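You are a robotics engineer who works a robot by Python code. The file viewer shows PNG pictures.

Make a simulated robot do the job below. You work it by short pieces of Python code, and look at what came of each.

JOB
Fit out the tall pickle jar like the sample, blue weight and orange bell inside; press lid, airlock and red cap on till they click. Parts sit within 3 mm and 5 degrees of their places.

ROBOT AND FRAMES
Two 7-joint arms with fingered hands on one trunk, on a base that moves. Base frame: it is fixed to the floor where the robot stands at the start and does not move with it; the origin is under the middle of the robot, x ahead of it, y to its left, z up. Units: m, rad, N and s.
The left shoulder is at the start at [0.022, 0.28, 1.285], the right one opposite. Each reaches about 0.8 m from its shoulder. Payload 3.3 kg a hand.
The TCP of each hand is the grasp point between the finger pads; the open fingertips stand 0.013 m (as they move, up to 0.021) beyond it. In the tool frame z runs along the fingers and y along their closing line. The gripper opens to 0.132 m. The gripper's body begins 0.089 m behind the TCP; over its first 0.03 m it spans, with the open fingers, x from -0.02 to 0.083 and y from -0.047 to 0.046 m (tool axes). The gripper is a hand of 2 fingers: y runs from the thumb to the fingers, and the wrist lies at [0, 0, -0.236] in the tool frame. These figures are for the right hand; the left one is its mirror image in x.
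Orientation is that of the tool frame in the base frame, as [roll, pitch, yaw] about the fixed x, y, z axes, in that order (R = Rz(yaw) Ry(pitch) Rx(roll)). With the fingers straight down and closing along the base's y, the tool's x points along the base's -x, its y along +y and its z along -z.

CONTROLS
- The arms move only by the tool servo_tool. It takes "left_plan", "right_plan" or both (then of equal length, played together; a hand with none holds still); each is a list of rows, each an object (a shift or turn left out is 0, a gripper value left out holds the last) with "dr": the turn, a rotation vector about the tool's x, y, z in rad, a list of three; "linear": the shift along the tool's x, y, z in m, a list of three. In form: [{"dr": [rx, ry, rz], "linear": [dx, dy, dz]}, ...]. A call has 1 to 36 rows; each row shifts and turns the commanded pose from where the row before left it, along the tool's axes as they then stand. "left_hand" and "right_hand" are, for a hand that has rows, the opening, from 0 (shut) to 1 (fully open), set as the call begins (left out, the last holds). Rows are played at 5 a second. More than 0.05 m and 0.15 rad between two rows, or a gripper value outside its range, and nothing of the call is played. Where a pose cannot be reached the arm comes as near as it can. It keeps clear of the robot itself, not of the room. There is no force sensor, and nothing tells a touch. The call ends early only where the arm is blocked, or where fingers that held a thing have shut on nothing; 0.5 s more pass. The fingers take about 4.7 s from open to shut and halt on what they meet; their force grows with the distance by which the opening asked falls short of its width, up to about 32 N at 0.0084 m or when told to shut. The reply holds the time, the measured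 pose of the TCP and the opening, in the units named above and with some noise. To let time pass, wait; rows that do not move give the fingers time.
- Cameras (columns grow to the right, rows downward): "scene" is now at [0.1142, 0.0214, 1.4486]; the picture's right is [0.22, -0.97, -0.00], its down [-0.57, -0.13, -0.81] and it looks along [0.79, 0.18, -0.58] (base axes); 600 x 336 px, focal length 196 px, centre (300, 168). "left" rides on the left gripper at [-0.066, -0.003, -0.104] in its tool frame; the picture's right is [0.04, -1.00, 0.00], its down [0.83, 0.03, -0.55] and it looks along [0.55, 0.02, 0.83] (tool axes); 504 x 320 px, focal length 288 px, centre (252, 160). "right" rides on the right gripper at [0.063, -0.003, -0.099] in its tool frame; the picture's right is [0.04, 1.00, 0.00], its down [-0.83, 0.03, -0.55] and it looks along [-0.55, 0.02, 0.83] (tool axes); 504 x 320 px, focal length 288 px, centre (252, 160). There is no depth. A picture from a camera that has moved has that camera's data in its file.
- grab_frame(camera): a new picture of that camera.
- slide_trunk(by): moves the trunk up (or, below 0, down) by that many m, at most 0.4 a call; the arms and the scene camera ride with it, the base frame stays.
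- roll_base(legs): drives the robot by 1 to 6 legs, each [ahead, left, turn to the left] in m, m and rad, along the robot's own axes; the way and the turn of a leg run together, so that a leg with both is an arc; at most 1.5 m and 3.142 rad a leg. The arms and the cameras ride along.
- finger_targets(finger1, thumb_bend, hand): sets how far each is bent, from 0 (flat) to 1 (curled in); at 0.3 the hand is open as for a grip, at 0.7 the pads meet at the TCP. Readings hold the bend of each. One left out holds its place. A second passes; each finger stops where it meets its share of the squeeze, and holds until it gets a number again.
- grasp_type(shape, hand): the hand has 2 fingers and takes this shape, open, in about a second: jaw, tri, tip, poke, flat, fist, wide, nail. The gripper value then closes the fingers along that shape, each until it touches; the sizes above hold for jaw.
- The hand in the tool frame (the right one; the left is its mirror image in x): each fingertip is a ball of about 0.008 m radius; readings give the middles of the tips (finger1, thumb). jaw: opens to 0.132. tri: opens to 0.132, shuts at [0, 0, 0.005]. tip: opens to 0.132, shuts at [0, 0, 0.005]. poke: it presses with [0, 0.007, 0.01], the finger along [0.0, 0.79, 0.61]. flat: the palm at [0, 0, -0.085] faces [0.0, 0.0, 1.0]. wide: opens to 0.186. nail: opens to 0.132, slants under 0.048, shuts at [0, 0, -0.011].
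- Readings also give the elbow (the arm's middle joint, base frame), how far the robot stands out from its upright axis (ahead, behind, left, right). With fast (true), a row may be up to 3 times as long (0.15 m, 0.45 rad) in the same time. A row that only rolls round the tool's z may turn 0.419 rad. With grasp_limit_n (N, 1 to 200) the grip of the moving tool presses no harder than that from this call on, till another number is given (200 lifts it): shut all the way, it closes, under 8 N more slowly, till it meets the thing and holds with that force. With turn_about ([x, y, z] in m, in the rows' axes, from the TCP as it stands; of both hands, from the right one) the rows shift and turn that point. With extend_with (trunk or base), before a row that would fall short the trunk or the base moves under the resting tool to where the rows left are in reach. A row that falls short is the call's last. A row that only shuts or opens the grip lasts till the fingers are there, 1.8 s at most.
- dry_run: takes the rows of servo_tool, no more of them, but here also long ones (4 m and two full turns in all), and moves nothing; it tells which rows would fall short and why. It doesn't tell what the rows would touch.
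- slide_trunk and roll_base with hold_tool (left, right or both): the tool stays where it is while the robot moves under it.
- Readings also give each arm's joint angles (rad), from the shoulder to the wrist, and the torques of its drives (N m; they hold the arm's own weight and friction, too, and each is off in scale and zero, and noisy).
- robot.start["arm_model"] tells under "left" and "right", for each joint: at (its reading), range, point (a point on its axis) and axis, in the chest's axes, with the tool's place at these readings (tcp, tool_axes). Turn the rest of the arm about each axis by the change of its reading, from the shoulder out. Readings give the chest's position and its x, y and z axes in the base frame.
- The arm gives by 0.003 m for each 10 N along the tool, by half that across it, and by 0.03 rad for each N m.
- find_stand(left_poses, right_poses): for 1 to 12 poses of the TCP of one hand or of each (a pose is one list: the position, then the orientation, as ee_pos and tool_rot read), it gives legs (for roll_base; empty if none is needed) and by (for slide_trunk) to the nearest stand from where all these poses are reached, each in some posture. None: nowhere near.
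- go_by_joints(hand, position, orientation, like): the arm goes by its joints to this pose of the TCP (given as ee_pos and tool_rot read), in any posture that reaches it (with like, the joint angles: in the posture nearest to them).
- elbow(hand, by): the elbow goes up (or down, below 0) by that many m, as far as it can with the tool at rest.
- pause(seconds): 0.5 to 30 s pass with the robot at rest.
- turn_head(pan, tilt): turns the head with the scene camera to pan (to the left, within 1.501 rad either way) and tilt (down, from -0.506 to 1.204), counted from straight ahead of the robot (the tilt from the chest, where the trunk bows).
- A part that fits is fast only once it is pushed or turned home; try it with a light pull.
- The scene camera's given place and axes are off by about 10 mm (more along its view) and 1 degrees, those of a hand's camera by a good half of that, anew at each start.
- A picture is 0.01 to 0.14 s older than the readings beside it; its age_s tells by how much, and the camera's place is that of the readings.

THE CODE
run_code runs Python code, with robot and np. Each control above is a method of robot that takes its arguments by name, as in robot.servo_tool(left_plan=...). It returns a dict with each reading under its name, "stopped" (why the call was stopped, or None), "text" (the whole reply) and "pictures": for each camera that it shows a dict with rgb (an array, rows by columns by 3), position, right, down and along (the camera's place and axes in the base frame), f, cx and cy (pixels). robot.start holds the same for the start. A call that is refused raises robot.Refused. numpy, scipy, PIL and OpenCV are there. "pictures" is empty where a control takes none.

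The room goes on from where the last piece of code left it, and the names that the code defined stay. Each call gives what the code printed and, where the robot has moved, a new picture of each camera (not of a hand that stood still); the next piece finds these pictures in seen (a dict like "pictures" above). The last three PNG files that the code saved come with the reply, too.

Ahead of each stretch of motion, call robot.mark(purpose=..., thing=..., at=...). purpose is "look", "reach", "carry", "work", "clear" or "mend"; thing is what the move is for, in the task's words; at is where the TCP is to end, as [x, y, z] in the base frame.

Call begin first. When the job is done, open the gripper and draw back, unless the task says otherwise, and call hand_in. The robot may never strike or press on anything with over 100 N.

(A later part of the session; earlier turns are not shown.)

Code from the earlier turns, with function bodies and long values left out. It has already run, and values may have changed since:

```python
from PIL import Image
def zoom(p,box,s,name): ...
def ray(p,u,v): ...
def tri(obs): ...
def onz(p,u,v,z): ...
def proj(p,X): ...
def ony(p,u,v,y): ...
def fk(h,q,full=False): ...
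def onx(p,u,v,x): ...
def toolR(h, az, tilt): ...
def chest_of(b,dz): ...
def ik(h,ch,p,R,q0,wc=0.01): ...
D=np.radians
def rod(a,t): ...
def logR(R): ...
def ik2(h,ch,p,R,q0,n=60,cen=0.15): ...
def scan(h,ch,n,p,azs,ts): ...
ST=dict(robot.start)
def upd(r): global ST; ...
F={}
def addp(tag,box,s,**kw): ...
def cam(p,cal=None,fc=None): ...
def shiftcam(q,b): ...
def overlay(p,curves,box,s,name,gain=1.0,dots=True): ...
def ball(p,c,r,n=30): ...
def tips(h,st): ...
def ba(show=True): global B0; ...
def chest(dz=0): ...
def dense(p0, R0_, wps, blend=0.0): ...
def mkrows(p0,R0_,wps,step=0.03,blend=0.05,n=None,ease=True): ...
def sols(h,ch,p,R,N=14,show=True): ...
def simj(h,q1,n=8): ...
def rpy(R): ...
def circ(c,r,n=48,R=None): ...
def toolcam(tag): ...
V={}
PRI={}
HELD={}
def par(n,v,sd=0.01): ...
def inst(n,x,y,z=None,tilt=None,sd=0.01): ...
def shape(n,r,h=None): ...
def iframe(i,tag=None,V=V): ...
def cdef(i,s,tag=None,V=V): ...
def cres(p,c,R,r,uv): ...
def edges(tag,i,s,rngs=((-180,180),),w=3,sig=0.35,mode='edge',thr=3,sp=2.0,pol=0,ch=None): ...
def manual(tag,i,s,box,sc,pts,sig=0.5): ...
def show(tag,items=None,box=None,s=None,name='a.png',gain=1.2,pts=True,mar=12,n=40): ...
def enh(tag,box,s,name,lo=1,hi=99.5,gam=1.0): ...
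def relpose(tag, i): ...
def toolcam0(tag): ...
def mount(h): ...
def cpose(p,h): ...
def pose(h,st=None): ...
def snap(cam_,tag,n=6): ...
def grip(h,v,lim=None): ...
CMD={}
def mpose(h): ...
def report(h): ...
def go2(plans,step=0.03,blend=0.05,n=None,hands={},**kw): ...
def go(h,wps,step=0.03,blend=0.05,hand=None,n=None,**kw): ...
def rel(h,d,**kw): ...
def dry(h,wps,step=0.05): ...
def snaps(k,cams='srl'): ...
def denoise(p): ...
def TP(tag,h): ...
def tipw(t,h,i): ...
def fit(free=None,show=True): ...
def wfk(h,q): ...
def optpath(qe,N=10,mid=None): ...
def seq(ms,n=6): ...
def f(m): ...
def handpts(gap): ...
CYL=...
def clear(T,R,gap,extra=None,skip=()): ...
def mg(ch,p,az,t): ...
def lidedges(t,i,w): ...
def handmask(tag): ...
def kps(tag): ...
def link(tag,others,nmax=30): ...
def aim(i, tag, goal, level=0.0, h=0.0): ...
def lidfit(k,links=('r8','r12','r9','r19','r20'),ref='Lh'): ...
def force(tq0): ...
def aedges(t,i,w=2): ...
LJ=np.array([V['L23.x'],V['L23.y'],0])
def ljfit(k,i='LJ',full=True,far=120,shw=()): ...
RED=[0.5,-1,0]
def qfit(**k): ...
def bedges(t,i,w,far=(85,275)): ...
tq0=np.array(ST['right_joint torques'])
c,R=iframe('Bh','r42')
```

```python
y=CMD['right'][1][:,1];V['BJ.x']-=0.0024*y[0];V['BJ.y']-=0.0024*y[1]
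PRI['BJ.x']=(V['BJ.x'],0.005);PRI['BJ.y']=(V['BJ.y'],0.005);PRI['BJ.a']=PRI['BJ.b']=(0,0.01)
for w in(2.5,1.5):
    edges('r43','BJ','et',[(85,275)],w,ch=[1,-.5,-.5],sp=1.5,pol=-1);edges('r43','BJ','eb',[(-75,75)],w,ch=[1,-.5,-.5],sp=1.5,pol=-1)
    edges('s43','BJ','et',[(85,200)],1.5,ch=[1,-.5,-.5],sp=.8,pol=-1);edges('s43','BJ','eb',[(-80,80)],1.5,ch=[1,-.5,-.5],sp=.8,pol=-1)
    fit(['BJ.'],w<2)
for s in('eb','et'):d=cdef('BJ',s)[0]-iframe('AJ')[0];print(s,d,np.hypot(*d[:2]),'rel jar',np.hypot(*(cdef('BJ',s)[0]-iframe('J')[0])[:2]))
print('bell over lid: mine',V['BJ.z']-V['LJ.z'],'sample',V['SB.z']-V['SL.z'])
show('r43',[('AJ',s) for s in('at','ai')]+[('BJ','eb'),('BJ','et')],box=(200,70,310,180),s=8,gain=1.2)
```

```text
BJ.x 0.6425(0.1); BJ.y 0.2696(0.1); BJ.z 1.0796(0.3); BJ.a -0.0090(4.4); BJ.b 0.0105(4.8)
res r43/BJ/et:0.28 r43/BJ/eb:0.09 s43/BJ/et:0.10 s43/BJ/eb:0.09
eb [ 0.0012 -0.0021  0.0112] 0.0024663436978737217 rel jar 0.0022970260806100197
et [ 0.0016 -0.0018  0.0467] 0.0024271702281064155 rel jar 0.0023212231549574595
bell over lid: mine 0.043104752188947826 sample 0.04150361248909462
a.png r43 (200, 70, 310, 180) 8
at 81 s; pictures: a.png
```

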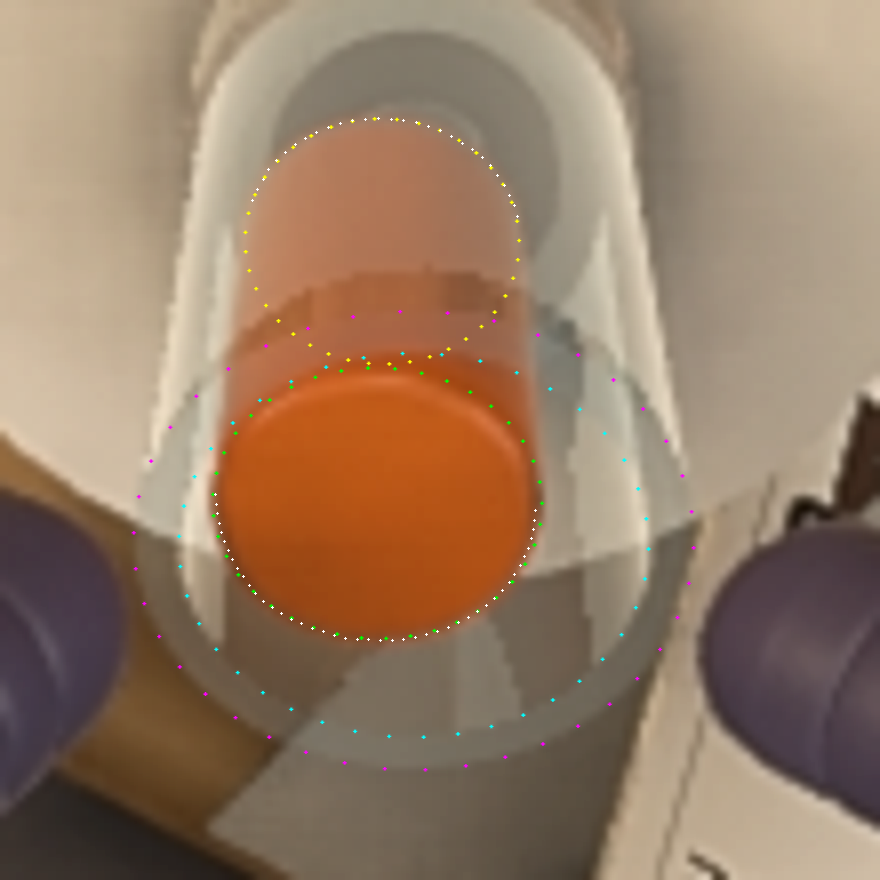

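```python
for t in('r19','r20','r28','r34','r39','r40'):
    edges(t,'SL','lt',[(-165,-65)],2);edges(t,'SL','lb',[(-55,10)],2,ch=[1,1,1],pol=-1)
edges('s35','SL','lt',[(75,135),(-140,-80)],2);edges('s35','SL','lb',[(-65,65)],2);edges('s35','LJ','lt',[(75,135),(-140,-80)],2);edges('s35','LJ','lb',[(-65,65)],2)
edges('r39','SB','eb',[(-80,20)],3,ch=[1,-.5,-.5],sp=1,pol=-1);edges('r39','SC','cb',[(-80,20)],3,ch=RED,sp=1,pol=-1)
edges('r13','SL','lt',[(-50,-10)],3);edges('r13','SL','lb',[(-50,-10)],3)
fit(show=['SL','LJ','SB','SC','BJ','AJ','J.','W2','SW'])
inst('SA',V['SL.x'],V['SL.y'],V['SL.z']+0.0304)
show('r39',[('SL',s) for s in('lt','lb','bt','go')]+[('SB','eb'),('SC','cb')],box=(0,45,110,195),s=7,gain=1.1)
show('r13',[('SL','bt'),('SL','go'),('SA','ab')],box=(0,200,50,245),s=20,gain=1.1,name='b.png',n=30)
```

```text
scene [ 0.0033  0.0135  0.006  -0.0074  0.0097  0.0127] [0.0005 0.0006 0.0005 0.001  0.0009 0.0008]
right [ 0.0018 -0.0012 -0.0186  0.0088  0.0007  0.0017] [0.0002 0.0003 0.0004 0.0007 0.0007 0.0007]
left [ 0.0029  0.0018 -0.0047  0.0037  0.0045  0.0086] [0.0007 0.0007 0.0008 0.0028 0.0025 0.0022]
SW.x 0.8103(0.3); SW.y 0.1575(0.2); SW.z 1.0063(0.5); SL.x 0.8098(0.3); SL.y 0.1568(0.2); SL.z 1.0370(0.4); J.x 0.6408(0.3); J.y 0.2713(0.2); W2.x 0.6431(0.3); W2.y 0.2713(0.3); W2.z 1.0067(0.5); W2.a 0.0019(4.2); W2.b -0.0075(4.2); LJ.x 0.6411(0.2); LJ.y 0.2717(0.2); LJ.z 1.0366(0.4); SC.x 0.8100(0.2); SC.y 0.1566(0.2); SC.z 1.1113(0.4); SB.x 0.8099(0.2); SB.y 0.1567(0.2); SB.z 1.0793(0.4); AJ.x 0.6410(0.3); AJ.y 0.2716(0.3); AJ.z 1.0683(0.8); AJ.a 0.0019(4.1); AJ.b -0.0003(4.1); BJ.x 0.6422(0.3); BJ.y 0.2695(0.3); BJ.z 1.0796(0.6); BJ.a -0.0075(4.8); BJ.b 0.0097(5.5)
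res r3/W/wb:0.40 s1/W/wb:0.49 s0/J/jr:0.44 r4/W/wb:0.46 r4/W/wk:0.48 r7/Wh/wk:0.57 r9/J/ji:0.48 r12/W2/wk:0.54 l1/A/at:0.41 r13/A/au:0.37 s19/B/et:0.45 s0/SC/cb:0.41 r13/SC/ct:0.55 s39/Bh/eb:0.52
a.png r39 (0, 45, 110, 195) 7
b.png r13 (0, 200, 50, 245) 20
at 81 s; pictures: a.png, b.png
```

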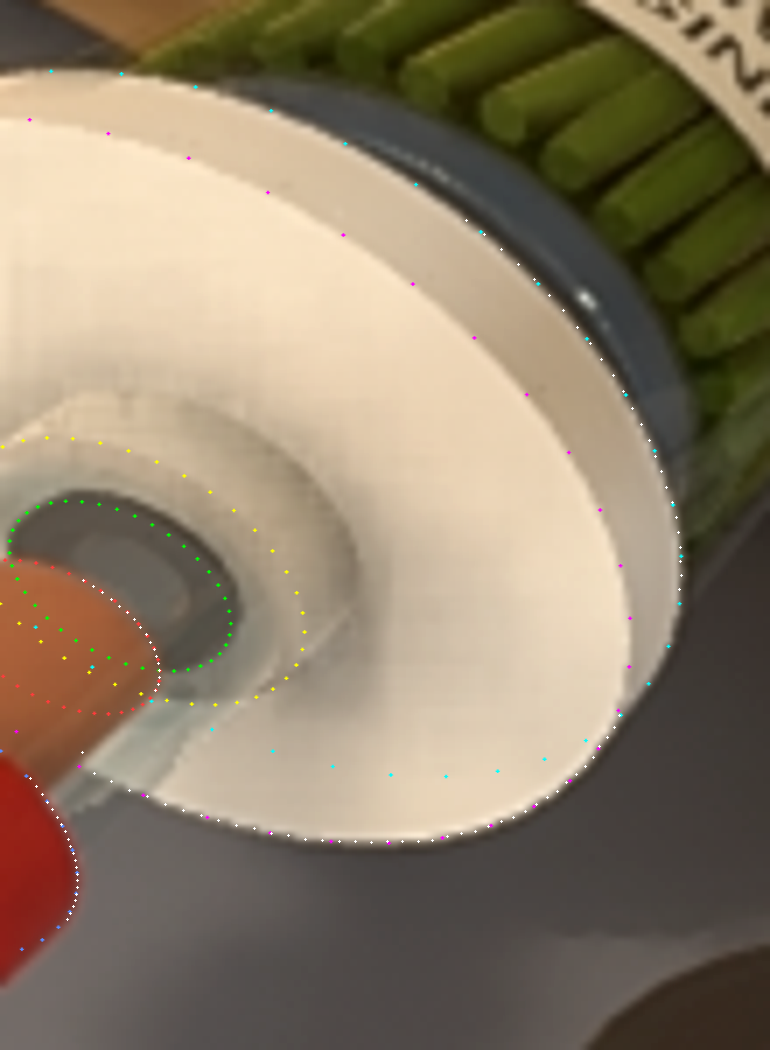

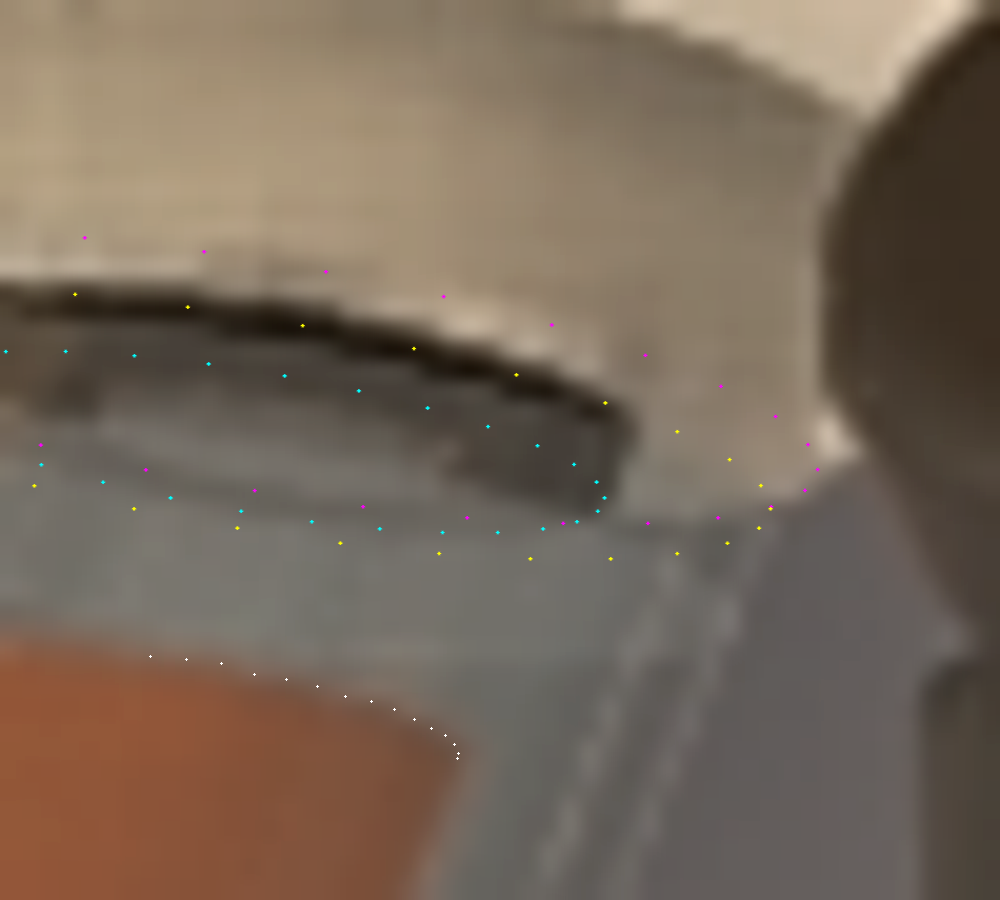

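```python
C=np.array([V['C.x'],V['C.y'],0]);T,R=CMD['right'];off=np.array([0.0005,0.0025,0.0])
RC=toolR('right',D(248),D(-3))
wp=[(T+[-0.004,-0.006,0.022],R),(T+[-0.05,-0.075,0.015],toolR('right',D(230),D(-5))),(np.array([0.535,0.10,1.03]),RC),(C+[0,0,0.905]-off,RC)]
print([clear(T_,R_,0.055) for T_,R_ in mkrows(*CMD['right'],wp,0.033,0.03)[1]])
dry('right',wp+[(C+[0,0,0.873]-off,RC)],0.025)
```

```text
[{'air': 0.018}, {'air': 0.027}, {'air': 0.039}, {}, {}, {}, {}, {}, {}, {}, {}, {}, {}, {}, {}]
18 every row is in reach
right fingertips at the last pose, as now bent (base frame): [[0.459, 0.092, 0.868], [0.505, 0.073, 0.868]]
at 81 s; pictures: scene
```

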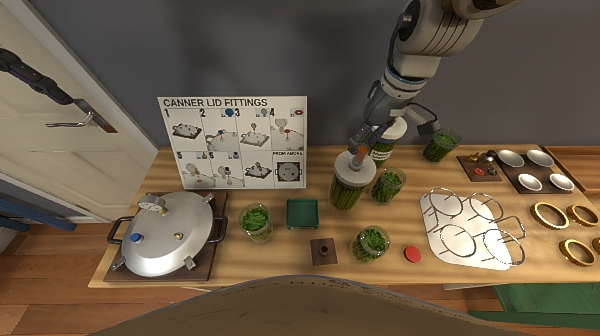

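```python
robot.mark(purpose='reach',thing='red cap',at=(C+[0,0,0.873]).tolist())
go('right',wp,step=0.033,blend=0.03,hand=0.45)
snaps(44,'sr')
def cedges(t,i,w,far=((75,285),)):
    edges(t,i,'ct',list(far),w,ch=RED,pol=-1);edges(t,i,'cb',[(-55,55)],w,ch=RED,pol=-1)
for w in(5,1.5): cedges('r44','C',w);qfit()
T0,R0t=TP('r44','right');print('off',T0-CMD['right'][0],iframe('C')[0],V['ct.h'],V['ct.r'],V['cb.r'])
show('r44',[('C','ct'),('C','cb')],box=(130,40,380,220),s=5,gain=1.1)
show('s44',[('AJ','at'),('BJ','eb'),('BJ','et')],name='b.png')
```

```text
["right joints allow a turn about the tool's z of: [2.967, -2.967]"]
15 rows right cmd [0.4813 0.0801 0.905 ] cam-cmd [-1.1  2.1  1.4] ee-cmd [ 0.3  1.7 -1.2] rot [-3.7 -1.   1.9] gap 0.0589 [0.52, 0.52] q [1.445, 1.035, -2.185, 2.346, -0.993, -0.545, 0.065] chest z 1.3412 t 84.8
off [-0.      0.0025 -0.0006] [0.4817 0.0825 0.8598] 0.012556406642075834 0.020844838596367144 0.021124145270523777
a.png r44 (130, 40, 380, 220) 5
b.png s44 (341, 130, 381, 174) 14
at 85 s; pictures: scene, right, a.png, b.png
```

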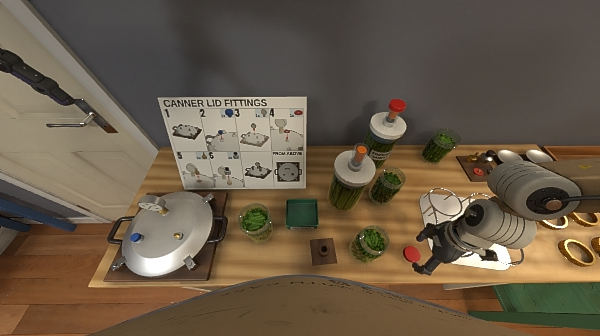

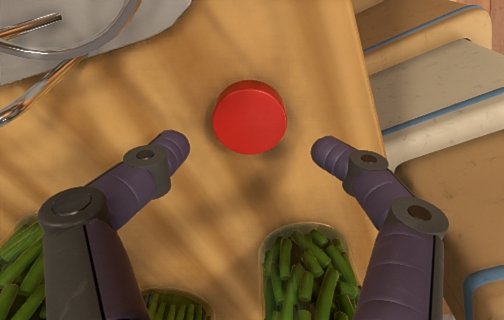

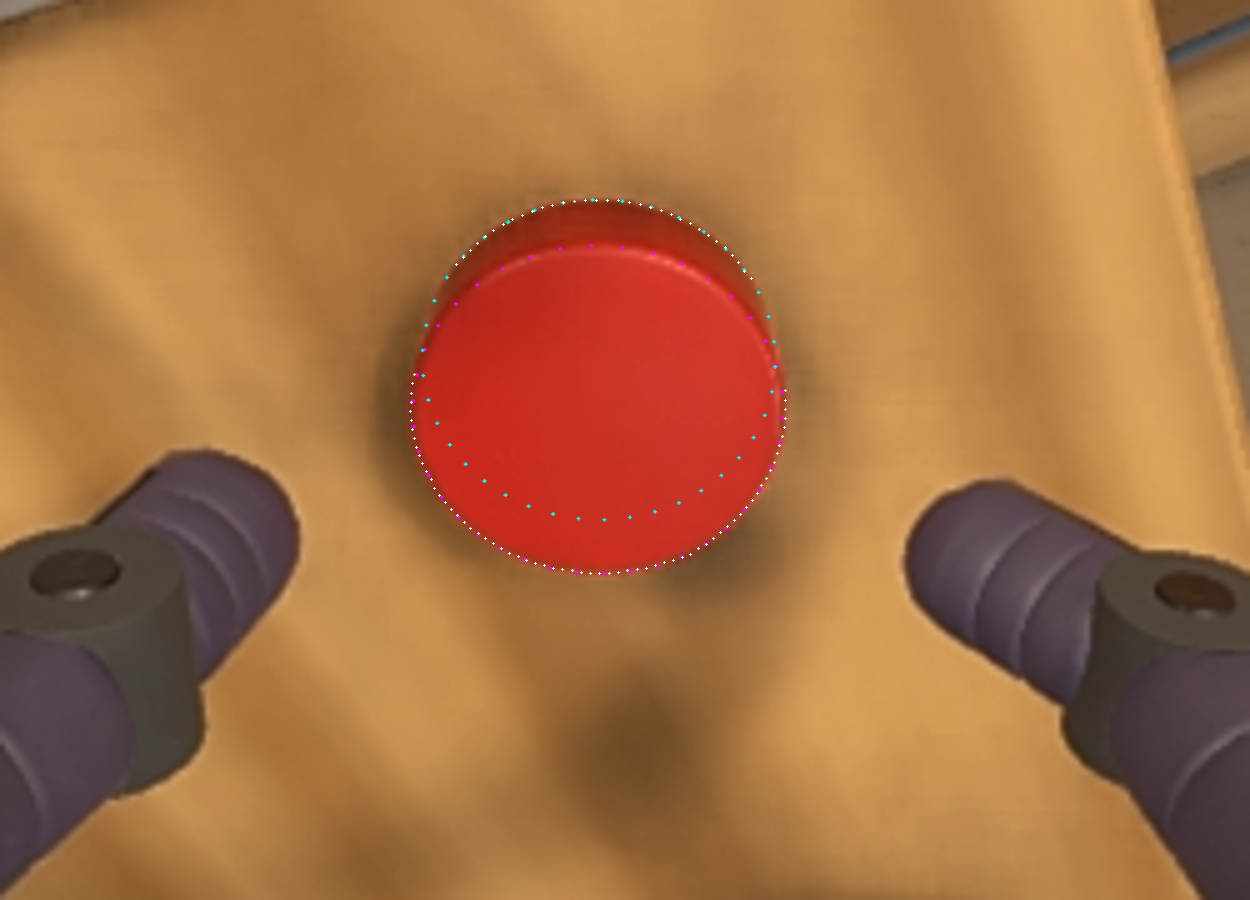

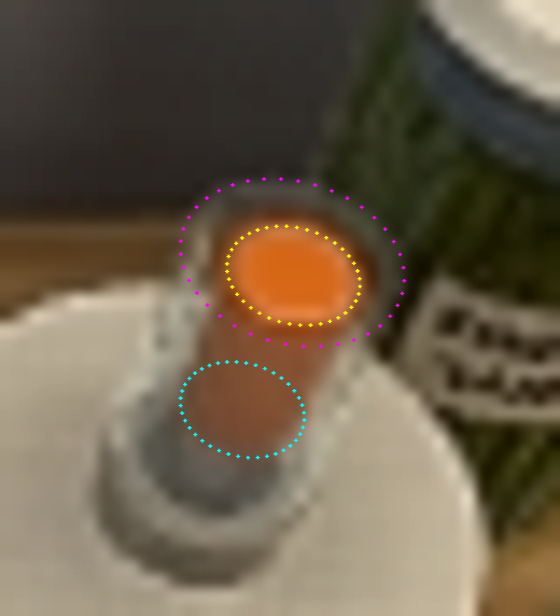

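```python
c=iframe('C')[0]+[0,0,0.0084];TG=c-R0t@[0,-0.0003,0.0048];print(TG-T0)
go('right',[(CMD['right'][0]+TG-T0,RC)],step=0.011,hand=0.405)
snaps(45,'r')
for w in(5,1.5): cedges('r45','C',w);qfit()
T0,R0t=TP('r45','right');c=iframe('C')[0]+[0,0,0.0084];e=R0t.T@(c-T0)-[0,-0.0003,0.0048];print('in tool',e,ST['right_fingertips'])
show('r45',[('C','ct'),('C','cb')],box=(150,80,360,220),s=5,gain=1.1)
```

```text
[ 0.     -0.0002 -0.0313]
["right joints allow a turn about the tool's z of: [2.967, -2.967]"]
3 rows right cmd [0.4814 0.0799 0.8737] cam-cmd [0.5 0.5 0.6] ee-cmd [0.8 3.  1.2] rot [-4.8  1.1  4.6] gap 0.0532 [0.55, 0.54] q [1.339, 1.009, -2.185, 2.238, -0.888, -0.578, -0.045] chest z 1.3412 t 85.8
in tool [0.0012 0.0005 0.0018] [[-0.0004, 0.0338, 0.005], [0.0002, -0.0349, 0.0045]]
a.png r45 (150, 80, 360, 220) 5
at 86 s; pictures: scene, right, a.png
```

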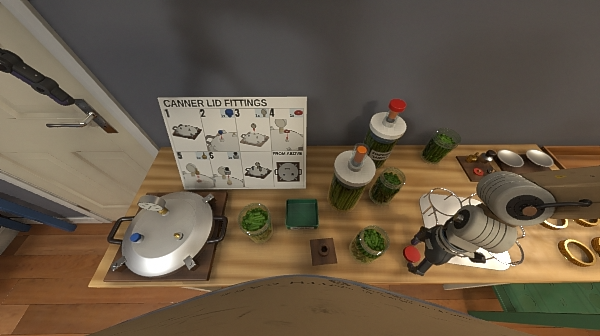

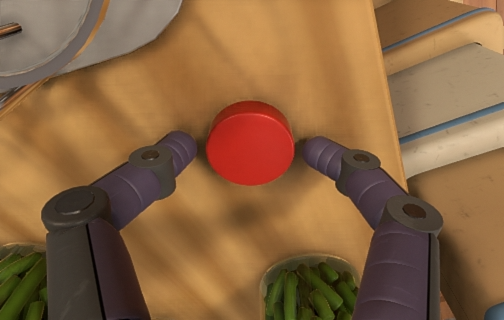

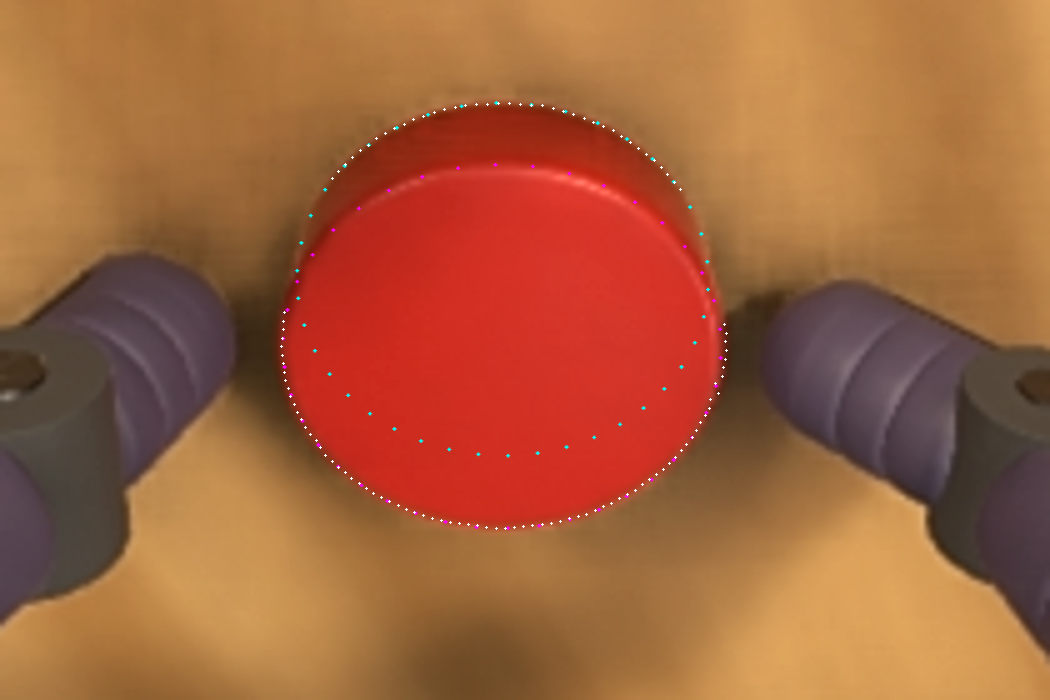

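```python
tq0=np.array(ST['right_joint torques'])
rel('right',R0t@(e*0.85),n=1);force(tq0)
grip('right',0.0,18)
snaps(46,'r')
robot.mark(purpose='carry',thing='red cap',at=(LJ+[0,0,1.125]).tolist())
rel('right',[0.008,0.003,0.04],step=0.015)
snaps(47,'sr');print(ST['right_fingertips'])
T,R=TP('r47','right');HELD['Ch']=('right',T,R);c=T+R@[0,0,0.0045];inst('Ch',c[0],c[1],c[2]-0.0085,0.03)
for w in(5,2):
    cedges('r47','Ch',w);fit(['Ch.'],w==2)
print(iframe('Ch','r47')[0]-T)
show('r47',box=(150,80,360,220),s=5,gain=1.1)
```

```text
["right joints allow a turn about the tool's z of: [2.967, -2.967]"]
1 rows right cmd [0.4806 0.0792 0.8721] cam-cmd [0.2 1.1 1.7] ee-cmd [0.7 2.6 1.5] rot [-2.9  0.7  3.8] gap 0.0532 [0.55, 0.54] q [1.335, 1.014, -2.187, 2.238, -0.883, -0.581, -0.052] chest z 1.3413 t 86.3
force by hand ~ [ 0.1 -0.6 -4.2] dtau [-0.9  -0.21 -0.34 -0.92 -0.24 -0.01 -0.02]
grip 0.0392 [0.58, 0.6] [[0.0001, 0.0286, 0.0036], [-0.0007, -0.0234, 0.0041]] 87.7
["right joints allow a turn about the tool's z of: [2.793, -3.142]"]
3 rows right cmd [0.4886 0.0822 0.9121] cam-cmd [0.8 2.5 1.1] ee-cmd [1.4 1.3 1.2] rot [-3.5 -2.1  3.9] gap 0.0392 [0.58, 0.6] q [1.464, 1.031, -2.149, 2.347, -1.037, -0.508, 0.089] chest z 1.3412 t 88.7
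[[-0.0001, 0.0293, 0.0049], [-0.0007, -0.0234, 0.0041]]
Ch.x 0.4873(0.1); Ch.y 0.0860(0.2); Ch.z 0.8989(0.3); Ch.a 0.0118(12.5); Ch.b 0.0202(13.2)
res r47/Ch/ct:0.07 r47/Ch/cb:0.11
[-0.0024  0.0019 -0.0143]
a.png r47 (150, 80, 360, 220) 5
at 89 s; pictures: scene, right, a.png
```

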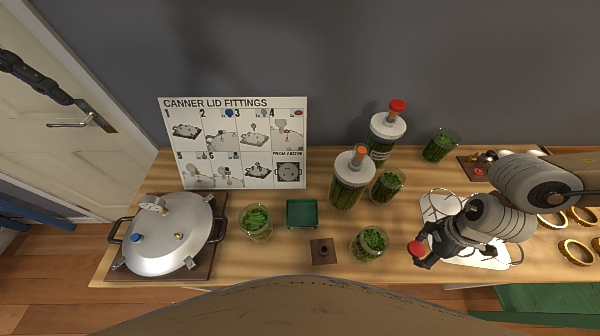

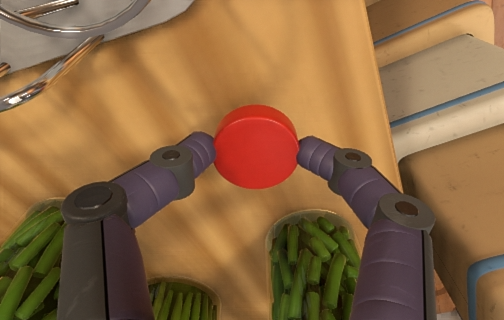

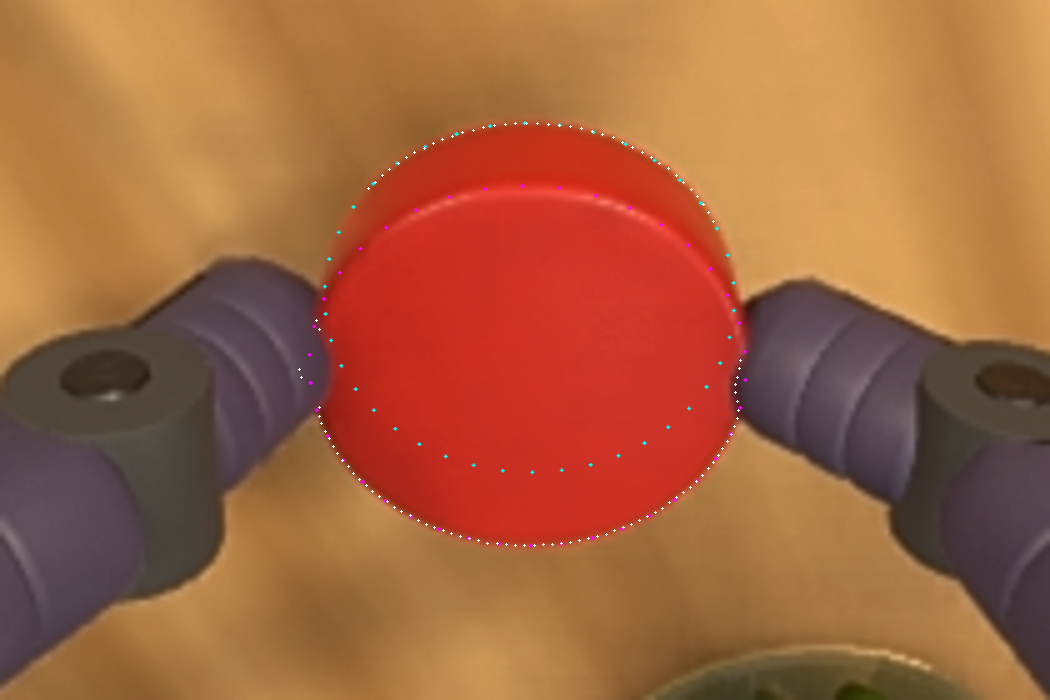

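```python
RP=toolR('right',D(218),D(-3));AT=cdef('AJ','at')[0]
loc=R.T@(iframe('Ch','r47')[0]-T)
Tn=AT+[0,0,0.012]-RP@loc-off
wp=[(np.array([0.535,0.10,1.02]),RC),(np.array([0.585,0.17,1.15]),toolR('right',D(230),D(-3))),(Tn+[-0.008,-0.016,0.012],RP),(Tn,RP)]
print([min(clear(T_,R_,0.04,np.c_[circ(T_+R_@loc,.021,16),np.zeros(16)]).values(),default=1) for T_,R_ in mkrows(*CMD['right'],wp,0.02)[1]])
dry('right',wp+[(Tn-[0,0,.035],RP)],0.03)
go('right',wp,step=0.033)
snaps(48,'sr');ljfit(48,far=110)
show('r48',[('AJ',s) for s in('at','ai')]+[('Ch','cb'),('Ch','ct')],box=(190,60,320,200),s=7,gain=1.1)
show('s48',[('AJ',s) for s in('at',)]+[('Ch','cb'),('Ch','ct')],name='b.png')
```

```text
[1, 1, 1, 1, 1, 1, 1, 1, 1, 1, 1, 1, 1, 1, 1, 1, 1, 0.029, 0.022, 0.022, 0.016, 0.012]
15 every row is in reach
right fingertips at the last pose, as now bent (base frame): [[0.624, 0.292, 1.107], [0.657, 0.251, 1.108]]
["right joints allow a turn about the tool's z of: [2.094, -4.189]"]
14 rows right cmd [0.6416 0.2661 1.1469] cam-cmd [ 0.9  2.3 -0.6] ee-cmd [ 0.5  2.2 -0.2] rot [-2.9  1.1  6.4] gap 0.0392 [0.58, 0.6] q [2.168, 0.304, -1.957, 1.826, -1.206, 0.454, 0.935] chest z 1.3393 t 92.7
r48 linked 20 left/right 7 7
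LJ [0.6411 0.2716 1.0366] {'ltr': 0.07, 'lbr': 0.1, 'lts': 0.1, 'lbs': 0.1} tcp-cmd [0.0006 0.002  0.0002]
a.png r48 (190, 60, 320, 200) 7
b.png s48 (342, 122, 387, 166) 14
at 93 s; pictures: scene, right, a.png, b.png
```

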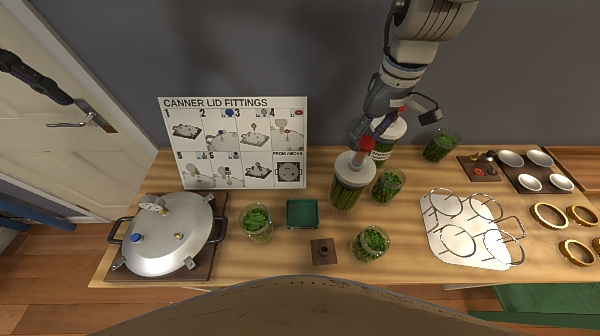

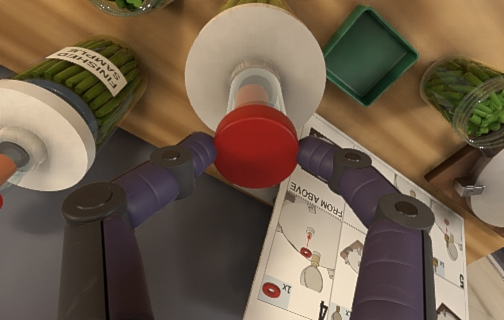

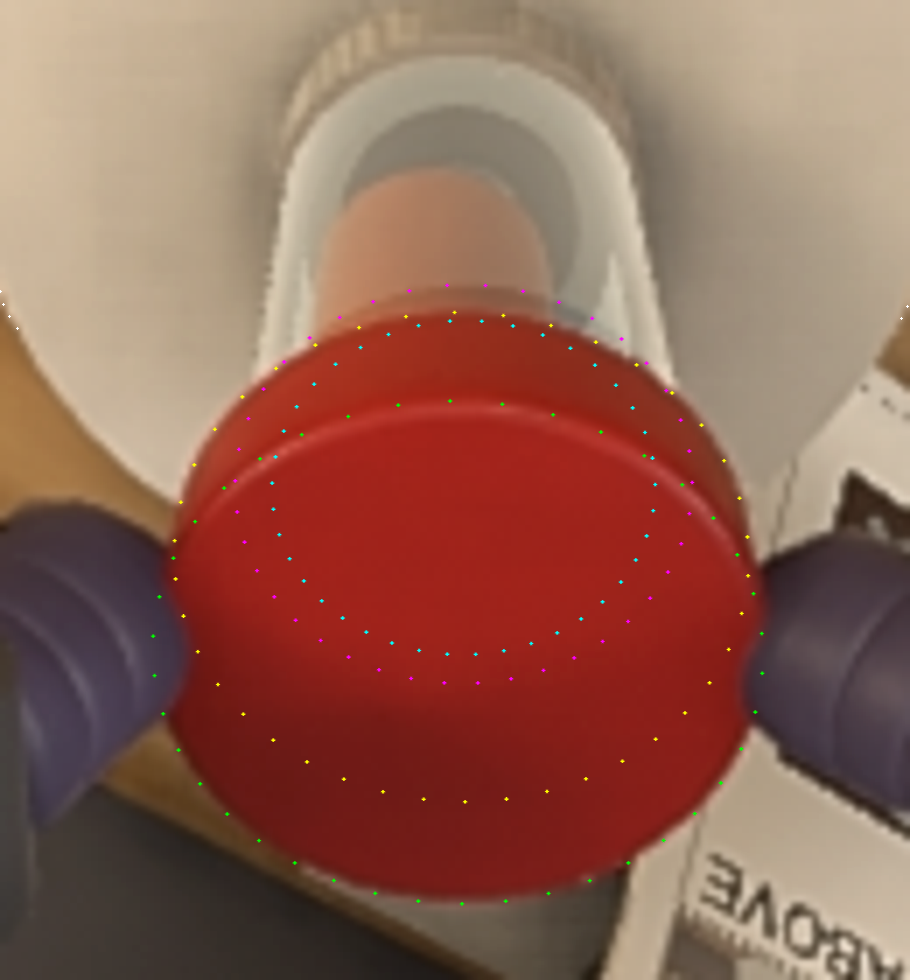

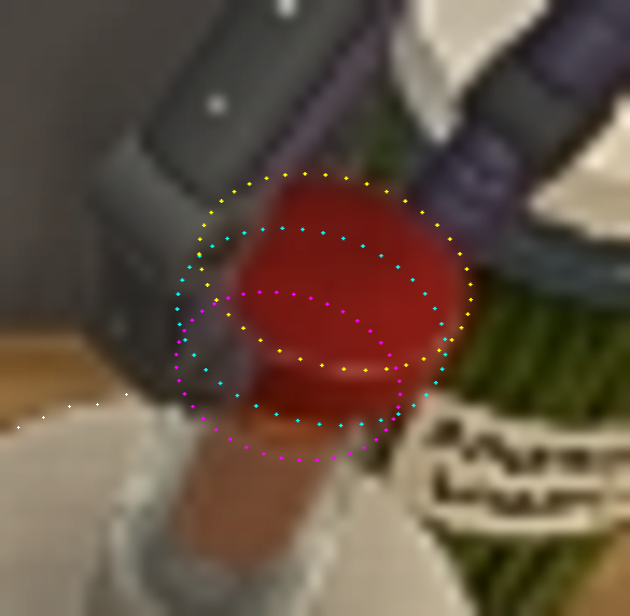

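```python
def capobs(k,i,w=2):
    r,s='r%d'%k,'s%d'%k
    edges(r,i,'ct',[(112,248)],w,ch=[1,-.6,-.4],pol=-1);edges(r,i,'cb',[(-62,62)],w,ch=[1,-.6,-.4],pol=-1)
    edges(s,i,'ct',[(70,105),(165,195)],min(w,1.5),ch=[1,-.6,-.4],pol=-1,sp=1);edges(s,i,'cb',[(30,70)],min(w,1.5),ch=[1,-.6,-.4],pol=-1,sp=1)
cedges('r47','Ch',2,((112,248),));capobs(48,'Ch')
fit(show=['Ch','AJ','LJ'])
c,R=iframe('Ch','r48');AT=cdef('AJ','at')[0];print('cap rel rim',c-AT,R[:,2])
tq0=np.array(ST['right_joint torques'])
go('right',[aim('Ch','r48',AT+[0,0,0.0018],0.5)],step=0.005)
snaps(49,'sr');capobs(49,'Ch');ljfit(49,far=105)
c,R=iframe('Ch','r49');AT=cdef('AJ','at')[0];print('cap rel rim',c-AT,R[:,2]);force(tq0)
```

```text
scene [ 0.0034  0.0133  0.0059 -0.0078  0.0096  0.0124] [0.0005 0.0005 0.0005 0.001  0.0009 0.0007]
right [ 0.0017 -0.0011 -0.0186  0.0091  0.0009  0.0015] [0.0002 0.0003 0.0004 0.0007 0.0007 0.0007]
left [ 0.0029  0.0018 -0.0047  0.0034  0.0047  0.0082] [0.0007 0.0007 0.0008 0.0028 0.0025 0.0022]
LJ.x 0.6411(0.2); LJ.y 0.2716(0.2); LJ.z 1.0366(0.4); AJ.x 0.6410(0.3); AJ.y 0.2715(0.3); AJ.z 1.0682(0.8); AJ.a 0.0022(4.0); AJ.b -0.0005(4.1); Ch.x 0.4874(0.2); Ch.y 0.0862(0.3); Ch.z 0.8984(0.5); Ch.a 0.0163(9.8); Ch.b 0.0167(10.7)
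res r3/W/wb:0.40 s1/W/wb:0.50 s0/J/jr:0.43 r4/W/wb:0.46 r4/W/wk:0.47 r7/Wh/wk:0.58 r9/J/ji:0.48 r12/W2/wk:0.53 l1/A/at:0.42 r13/A/au:0.38 s19/B/et:0.44 s0/SC/cb:0.41 r13/SC/ct:0.61 s39/Bh/eb:0.54
cap rel rim [ 0.0002 -0.0003  0.0116] [ 0.0076 -0.0243  0.9997]
["right joints allow a turn about the tool's z of: [2.094, -4.189]"]
2 rows right cmd [0.6414 0.2665 1.1371] cam-cmd [ 0.3  1.9 -0.1] ee-cmd [ 0.3  3.9 -0.5] rot [-5.5 -2.8  0.8] gap 0.0392 [0.58, 0.6] q [2.147, 0.29, -1.962, 1.836, -1.204, 0.421, 0.96] chest z 1.3393 t 93.6
r49 linked 20 left/right 7 7
LJ [0.6411 0.2716 1.0366] {'ctr': 0.18, 'cbr': 0.09, 'cts': 0.05, 'cbs': 0.32, 'ltr': 0.09, 'lbr': 0.1, 'lts': 0.1, 'lbs': 0.09} tcp-cmd [-0.      0.0022 -0.0004]
cap rel rim [-0.0005  0.0001  0.0012] [ 0.0061 -0.0139  0.9999]
force by hand ~ [-0.2 -0.   0.4] dtau [ 0.05 -0.08  0.03 -0.12  0.    0.07 -0.06]
at 94 s; pictures: scene, right
```

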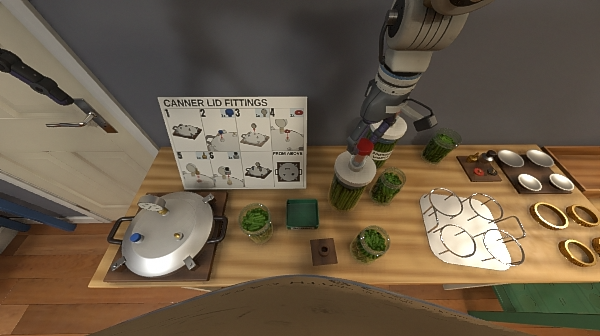

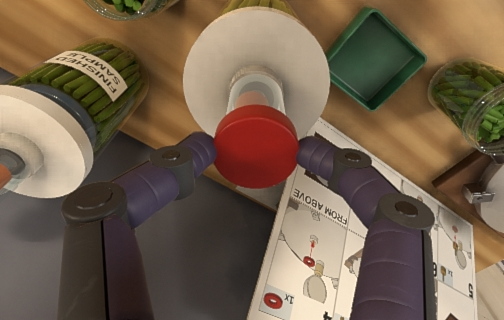

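```python
T,R=CMD['right']
go('right',[(T+[0.0004,-0.0001,-0.0012],R),(T+[0.0004,-0.0001,-0.0075],R)],step=0.0025,blend=0.0005)
force(tq0)
snaps(50,'sr');ljfit(50,far=105)
def capfit(k):
    i='C%d'%k;c,R=iframe('Ch','r%d'%k);inst(i,*c,0.05)
    for w in(6,3,1.5):capobs(k,i,w);fit([i+'.'],False)
    c2,R2=iframe(i);print('cap',c2,'rel rim',c2-cdef('AJ','at')[0],R2[:,2],'slip',c2-c,'sample z',V['SC.z'])
capfit(50)
show('r50',[('C50','cb'),('C50','ct'),('BJ','eb')],box=(190,60,320,200),s=7,gain=1.1)
```

```text
["right joints allow a turn about the tool's z of: [2.094, -4.189]"]
5 rows right cmd [0.6418 0.2664 1.1296] cam-cmd [ 0.3  2.3 -0.5] ee-cmd [-0.5  2.2  1.1] rot [-5.  -3.2  2. ] gap 0.0386 [0.58, 0.6] q [2.129, 0.291, -1.967, 1.841, -1.197, 0.4, 0.962] chest z 1.3393 t 94.9
force by hand ~ [-0.4 -0.5  0.7] dtau [ 0.23 -0.2  -0.17 -0.18 -0.13  0.14 -0.05]
r50 linked 20 left/right 9 4
LJ [0.6411 0.2716 1.0366] {'ltr': 0.09, 'lbr': 0.1, 'lts': 0.06, 'lbs': 0.09} tcp-cmd [-0.0003  0.0017  0.    ]
cap [0.6408 0.2713 1.1144] rel rim [-0.0002 -0.0002 -0.0062] [ 0.0105 -0.0317  0.9994] slip [ 0.0001  0.0003 -0.0003] sample z 1.1112871595275007
a.png r50 (190, 60, 320, 200) 7
at 95 s; pictures: scene, right, a.png
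```

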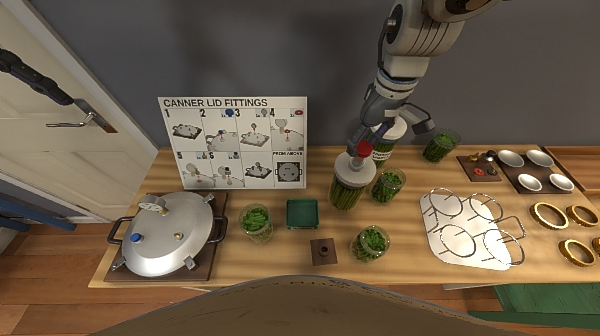

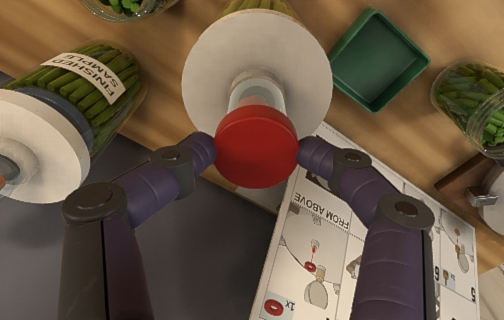

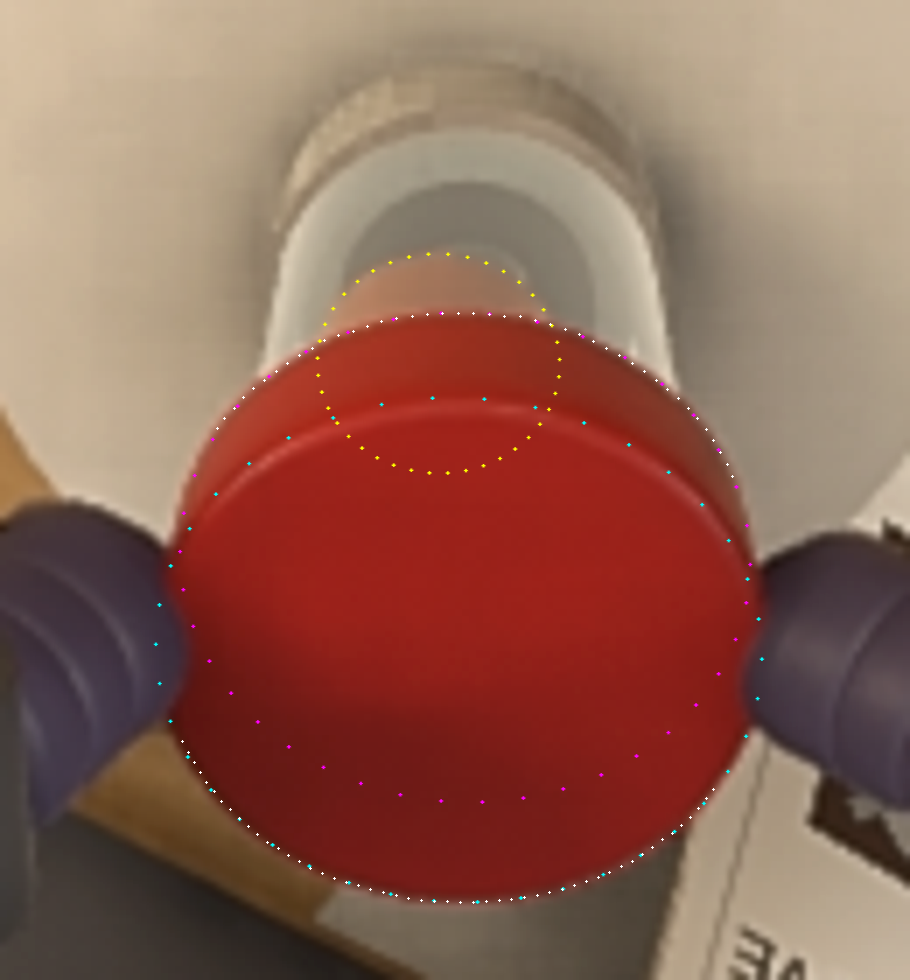

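```python
robot.mark(purpose='work',thing='red cap',at=(CMD['right'][0]+[0,0.002,-0.004]).tolist())
rel('right',[0.0002,0.0002,-0.0103],step=0.0025)
force(tq0);print(ST['right_fingertips'])
snaps(51,'sr');ljfit(51,far=105);capfit(51)
show('r51',[('C51','cb'),('C51','ct'),('BJ','eb')],box=(190,60,320,200),s=7,gain=1.1)
```

```text
["right joints allow a turn about the tool's z of: [2.094, -4.189]"]
6 rows right cmd [0.642  0.2666 1.1193] cam-cmd [0.  1.9 4.9] ee-cmd [-0.2  0.9  4.7] rot [-2.6 -3.5  2.3] gap 0.0392 [0.58, 0.6] q [2.112, 0.29, -1.972, 1.836, -1.19, 0.384, 0.96] chest z 1.3396 t 96.3
force by hand ~ [  2.1   1.1 -12.9] dtau [-4.08 -1.56 -2.46  0.41  0.24 -0.31 -0.06]
[[0.0002, 0.0286, 0.0041], [-0.0007, -0.0234, 0.0041]]
r51 linked 20 left/right 9 6
LJ [0.6411 0.2716 1.0366] {'ltr': 0.12, 'lbr': 0.15, 'lts': 0.1, 'lbs': 0.1} tcp-cmd [0.0001 0.002  0.0045]
cap [0.641  0.2717 1.1115] rel rim [-0.      0.0003 -0.0091] [ 0.0043 -0.0216  0.9998] slip [-0.0003  0.0002  0.0028] sample z 1.111304256219747
a.png r51 (190, 60, 320, 200) 7
at 96 s; pictures: scene, right, a.png
```

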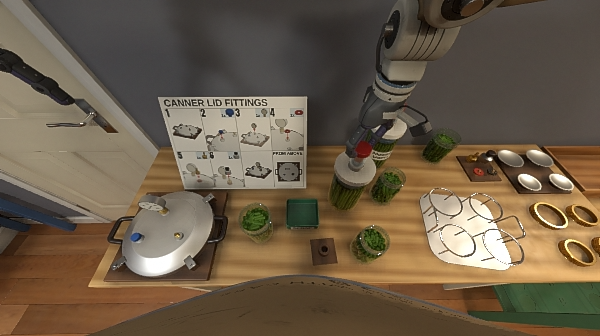

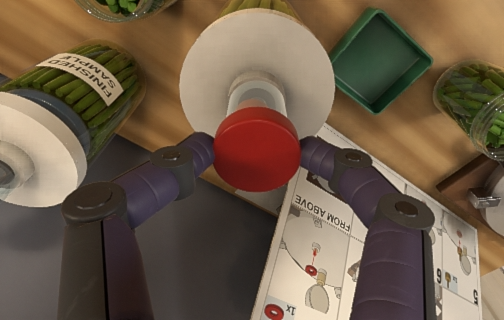

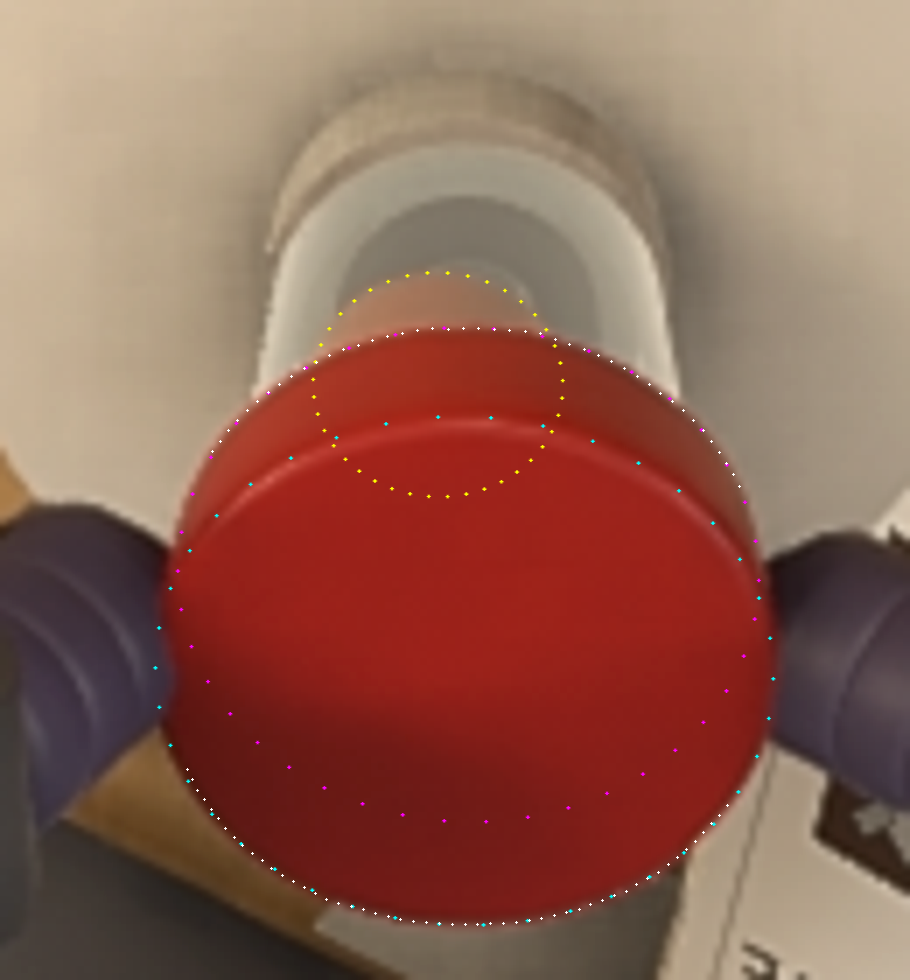

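```python
rel('right',[0,0,0.0095],step=0.0035)
force(tq0);print(ST['right_fingertips'])
snaps(52,'sr');ljfit(52,far=105);capfit(52)
show('r52',[('C52','cb'),('C52','ct'),('BJ','eb')],box=(190,60,320,200),s=7,gain=1.1)
```

```text
["right joints allow a turn about the tool's z of: [2.094, -4.189]"]
3 rows right cmd [0.642  0.2666 1.1288] cam-cmd [ 0.8  1.6 -2.1] ee-cmd [ 1.7  2.4 -1. ] rot [-6.6 -2.1  1.9] gap 0.0387 [0.57, 0.6] q [2.121, 0.286, -1.967, 1.834, -1.199, 0.394, 0.958] chest z 1.3386 t 97.2
force by hand ~ [1.3 0.3 6.1] dtau [ 2.45  0.52  1.39 -0.91  0.08 -0.4  -0.05]
[[-0.0004, 0.0297, 0.0049], [-0.0007, -0.0234, 0.0041]]
r52 linked 20 left/right 9 6
LJ [0.6411 0.2716 1.0366] {'ltr': 0.07, 'lbr': 0.1, 'lts': 0.05, 'lbs': 0.09} tcp-cmd [ 0.0003  0.0018 -0.0025]
cap [0.641  0.2718 1.1117] rel rim [-0.      0.0003 -0.009 ] [ 0.0117 -0.0328  0.9994] slip [-0.0004  0.0005  0.0003] sample z 1.111322460484393
a.png r52 (190, 60, 320, 200) 7
at 97 s; pictures: scene, right, a.png
```

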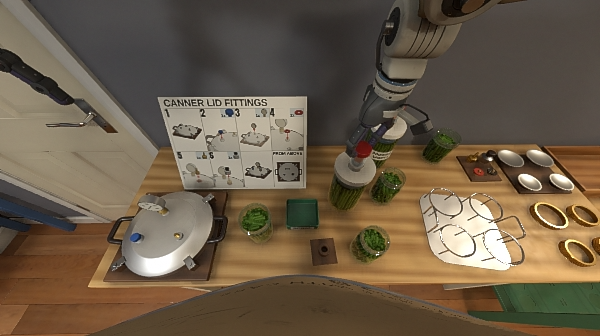

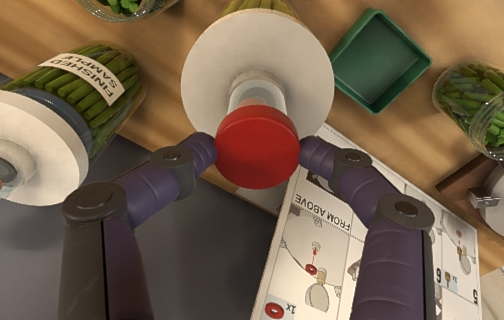

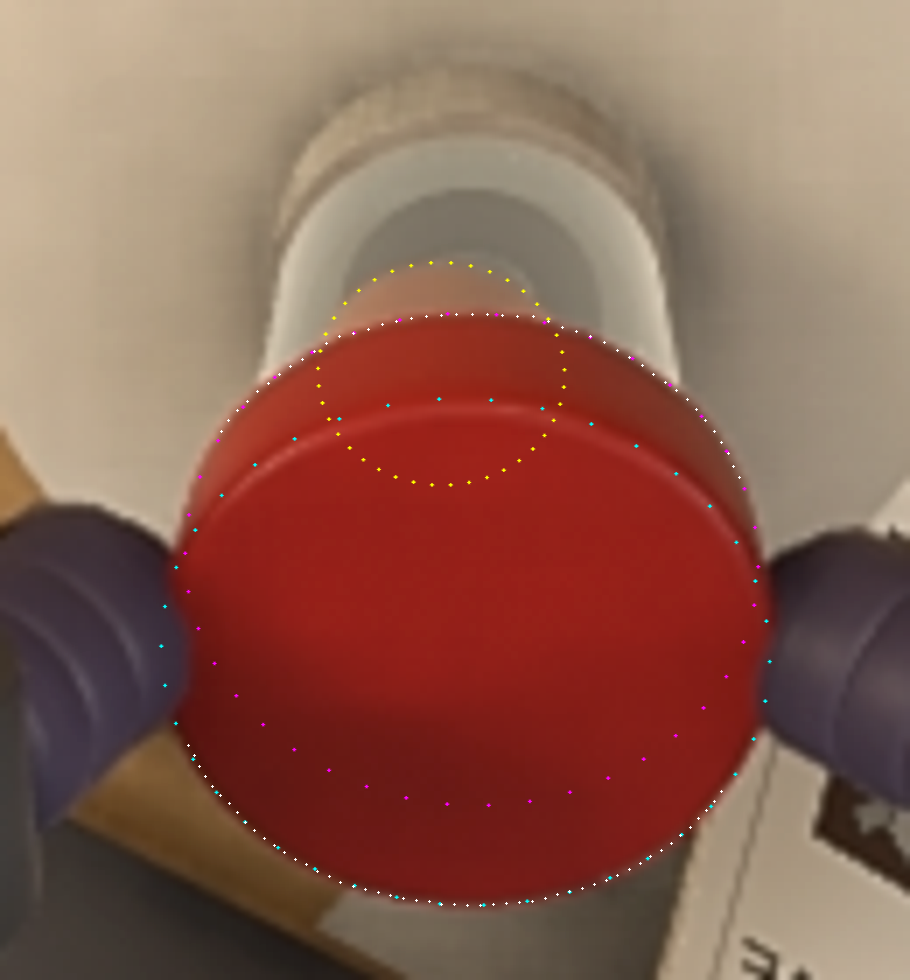

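```python
TE=np.array([0.565,0.165,1.17]);RE=toolR('right',D(228),D(-16))
T,R=CMD['right'];CYL['air']=(0.6411,0.2716,.0212,1.125)
wp=[(T+[-0.004,-0.003,0.032],R),(TE,RE)]
rows,ps=mkrows(T,R,wp,0.022,0.025);dr_=robot.dry_run(right_plan=rows)['text'];print(dr_,[clear(a,b,0.07) for a,b in ps],clear(TE,RE,0.132))
assert 'every row' in dr_
robot.mark(purpose='clear',thing='red cap',at=TE.tolist())
rel('right',[0,0,-0.002],n=2,hand=0.45)
go('right',wp,step=0.018,blend=0.025,hand=1.0)
snaps(53)
zoom(F['s53'],(300,85,440,230),7,'a.png')
Image.fromarray(F['r53']['rgb'][::-1,::-1]).resize((1512,960),Image.LANCZOS).save('b.png')
```

```text
every row is in reach
right fingertips at the last pose, as now bent (base frame): [[0.545, 0.189, 1.165], [0.584, 0.153, 1.166]] [{'air': 0.011}, {'air': 0.02}, {'air': 0.029}, {'air': 0.037}, {}, {}, {}, {}, {}] {}
["right joints allow a turn about the tool's z of: [2.094, -4.189]"]
2 rows right cmd [0.642  0.2666 1.1268] cam-cmd [-0.2  0.9  0.5] ee-cmd [1.4 2.1 0.2] rot [-5.5 -3.2  2. ] gap 0.0593 [0.51, 0.52] q [2.119, 0.288, -1.967, 1.834, -1.197, 0.393, 0.96] chest z 1.3388 t 98.1
["right joints allow a turn about the tool's z of: [2.094, -3.84]"]
11 rows right cmd [0.565 0.165 1.17 ] cam-cmd [1.1 2.7 0.2] ee-cmd [ 0.6  4.  -1.2] rot [-3.7  3.9  1. ] gap 0.1322 [0.3, 0.3] q [2.361, 0.927, -1.873, 2.513, -1.199, 0.333, 0.904] chest z 1.3387 t 101.3
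at 101 s; pictures: scene, right, a.png, b.png
```

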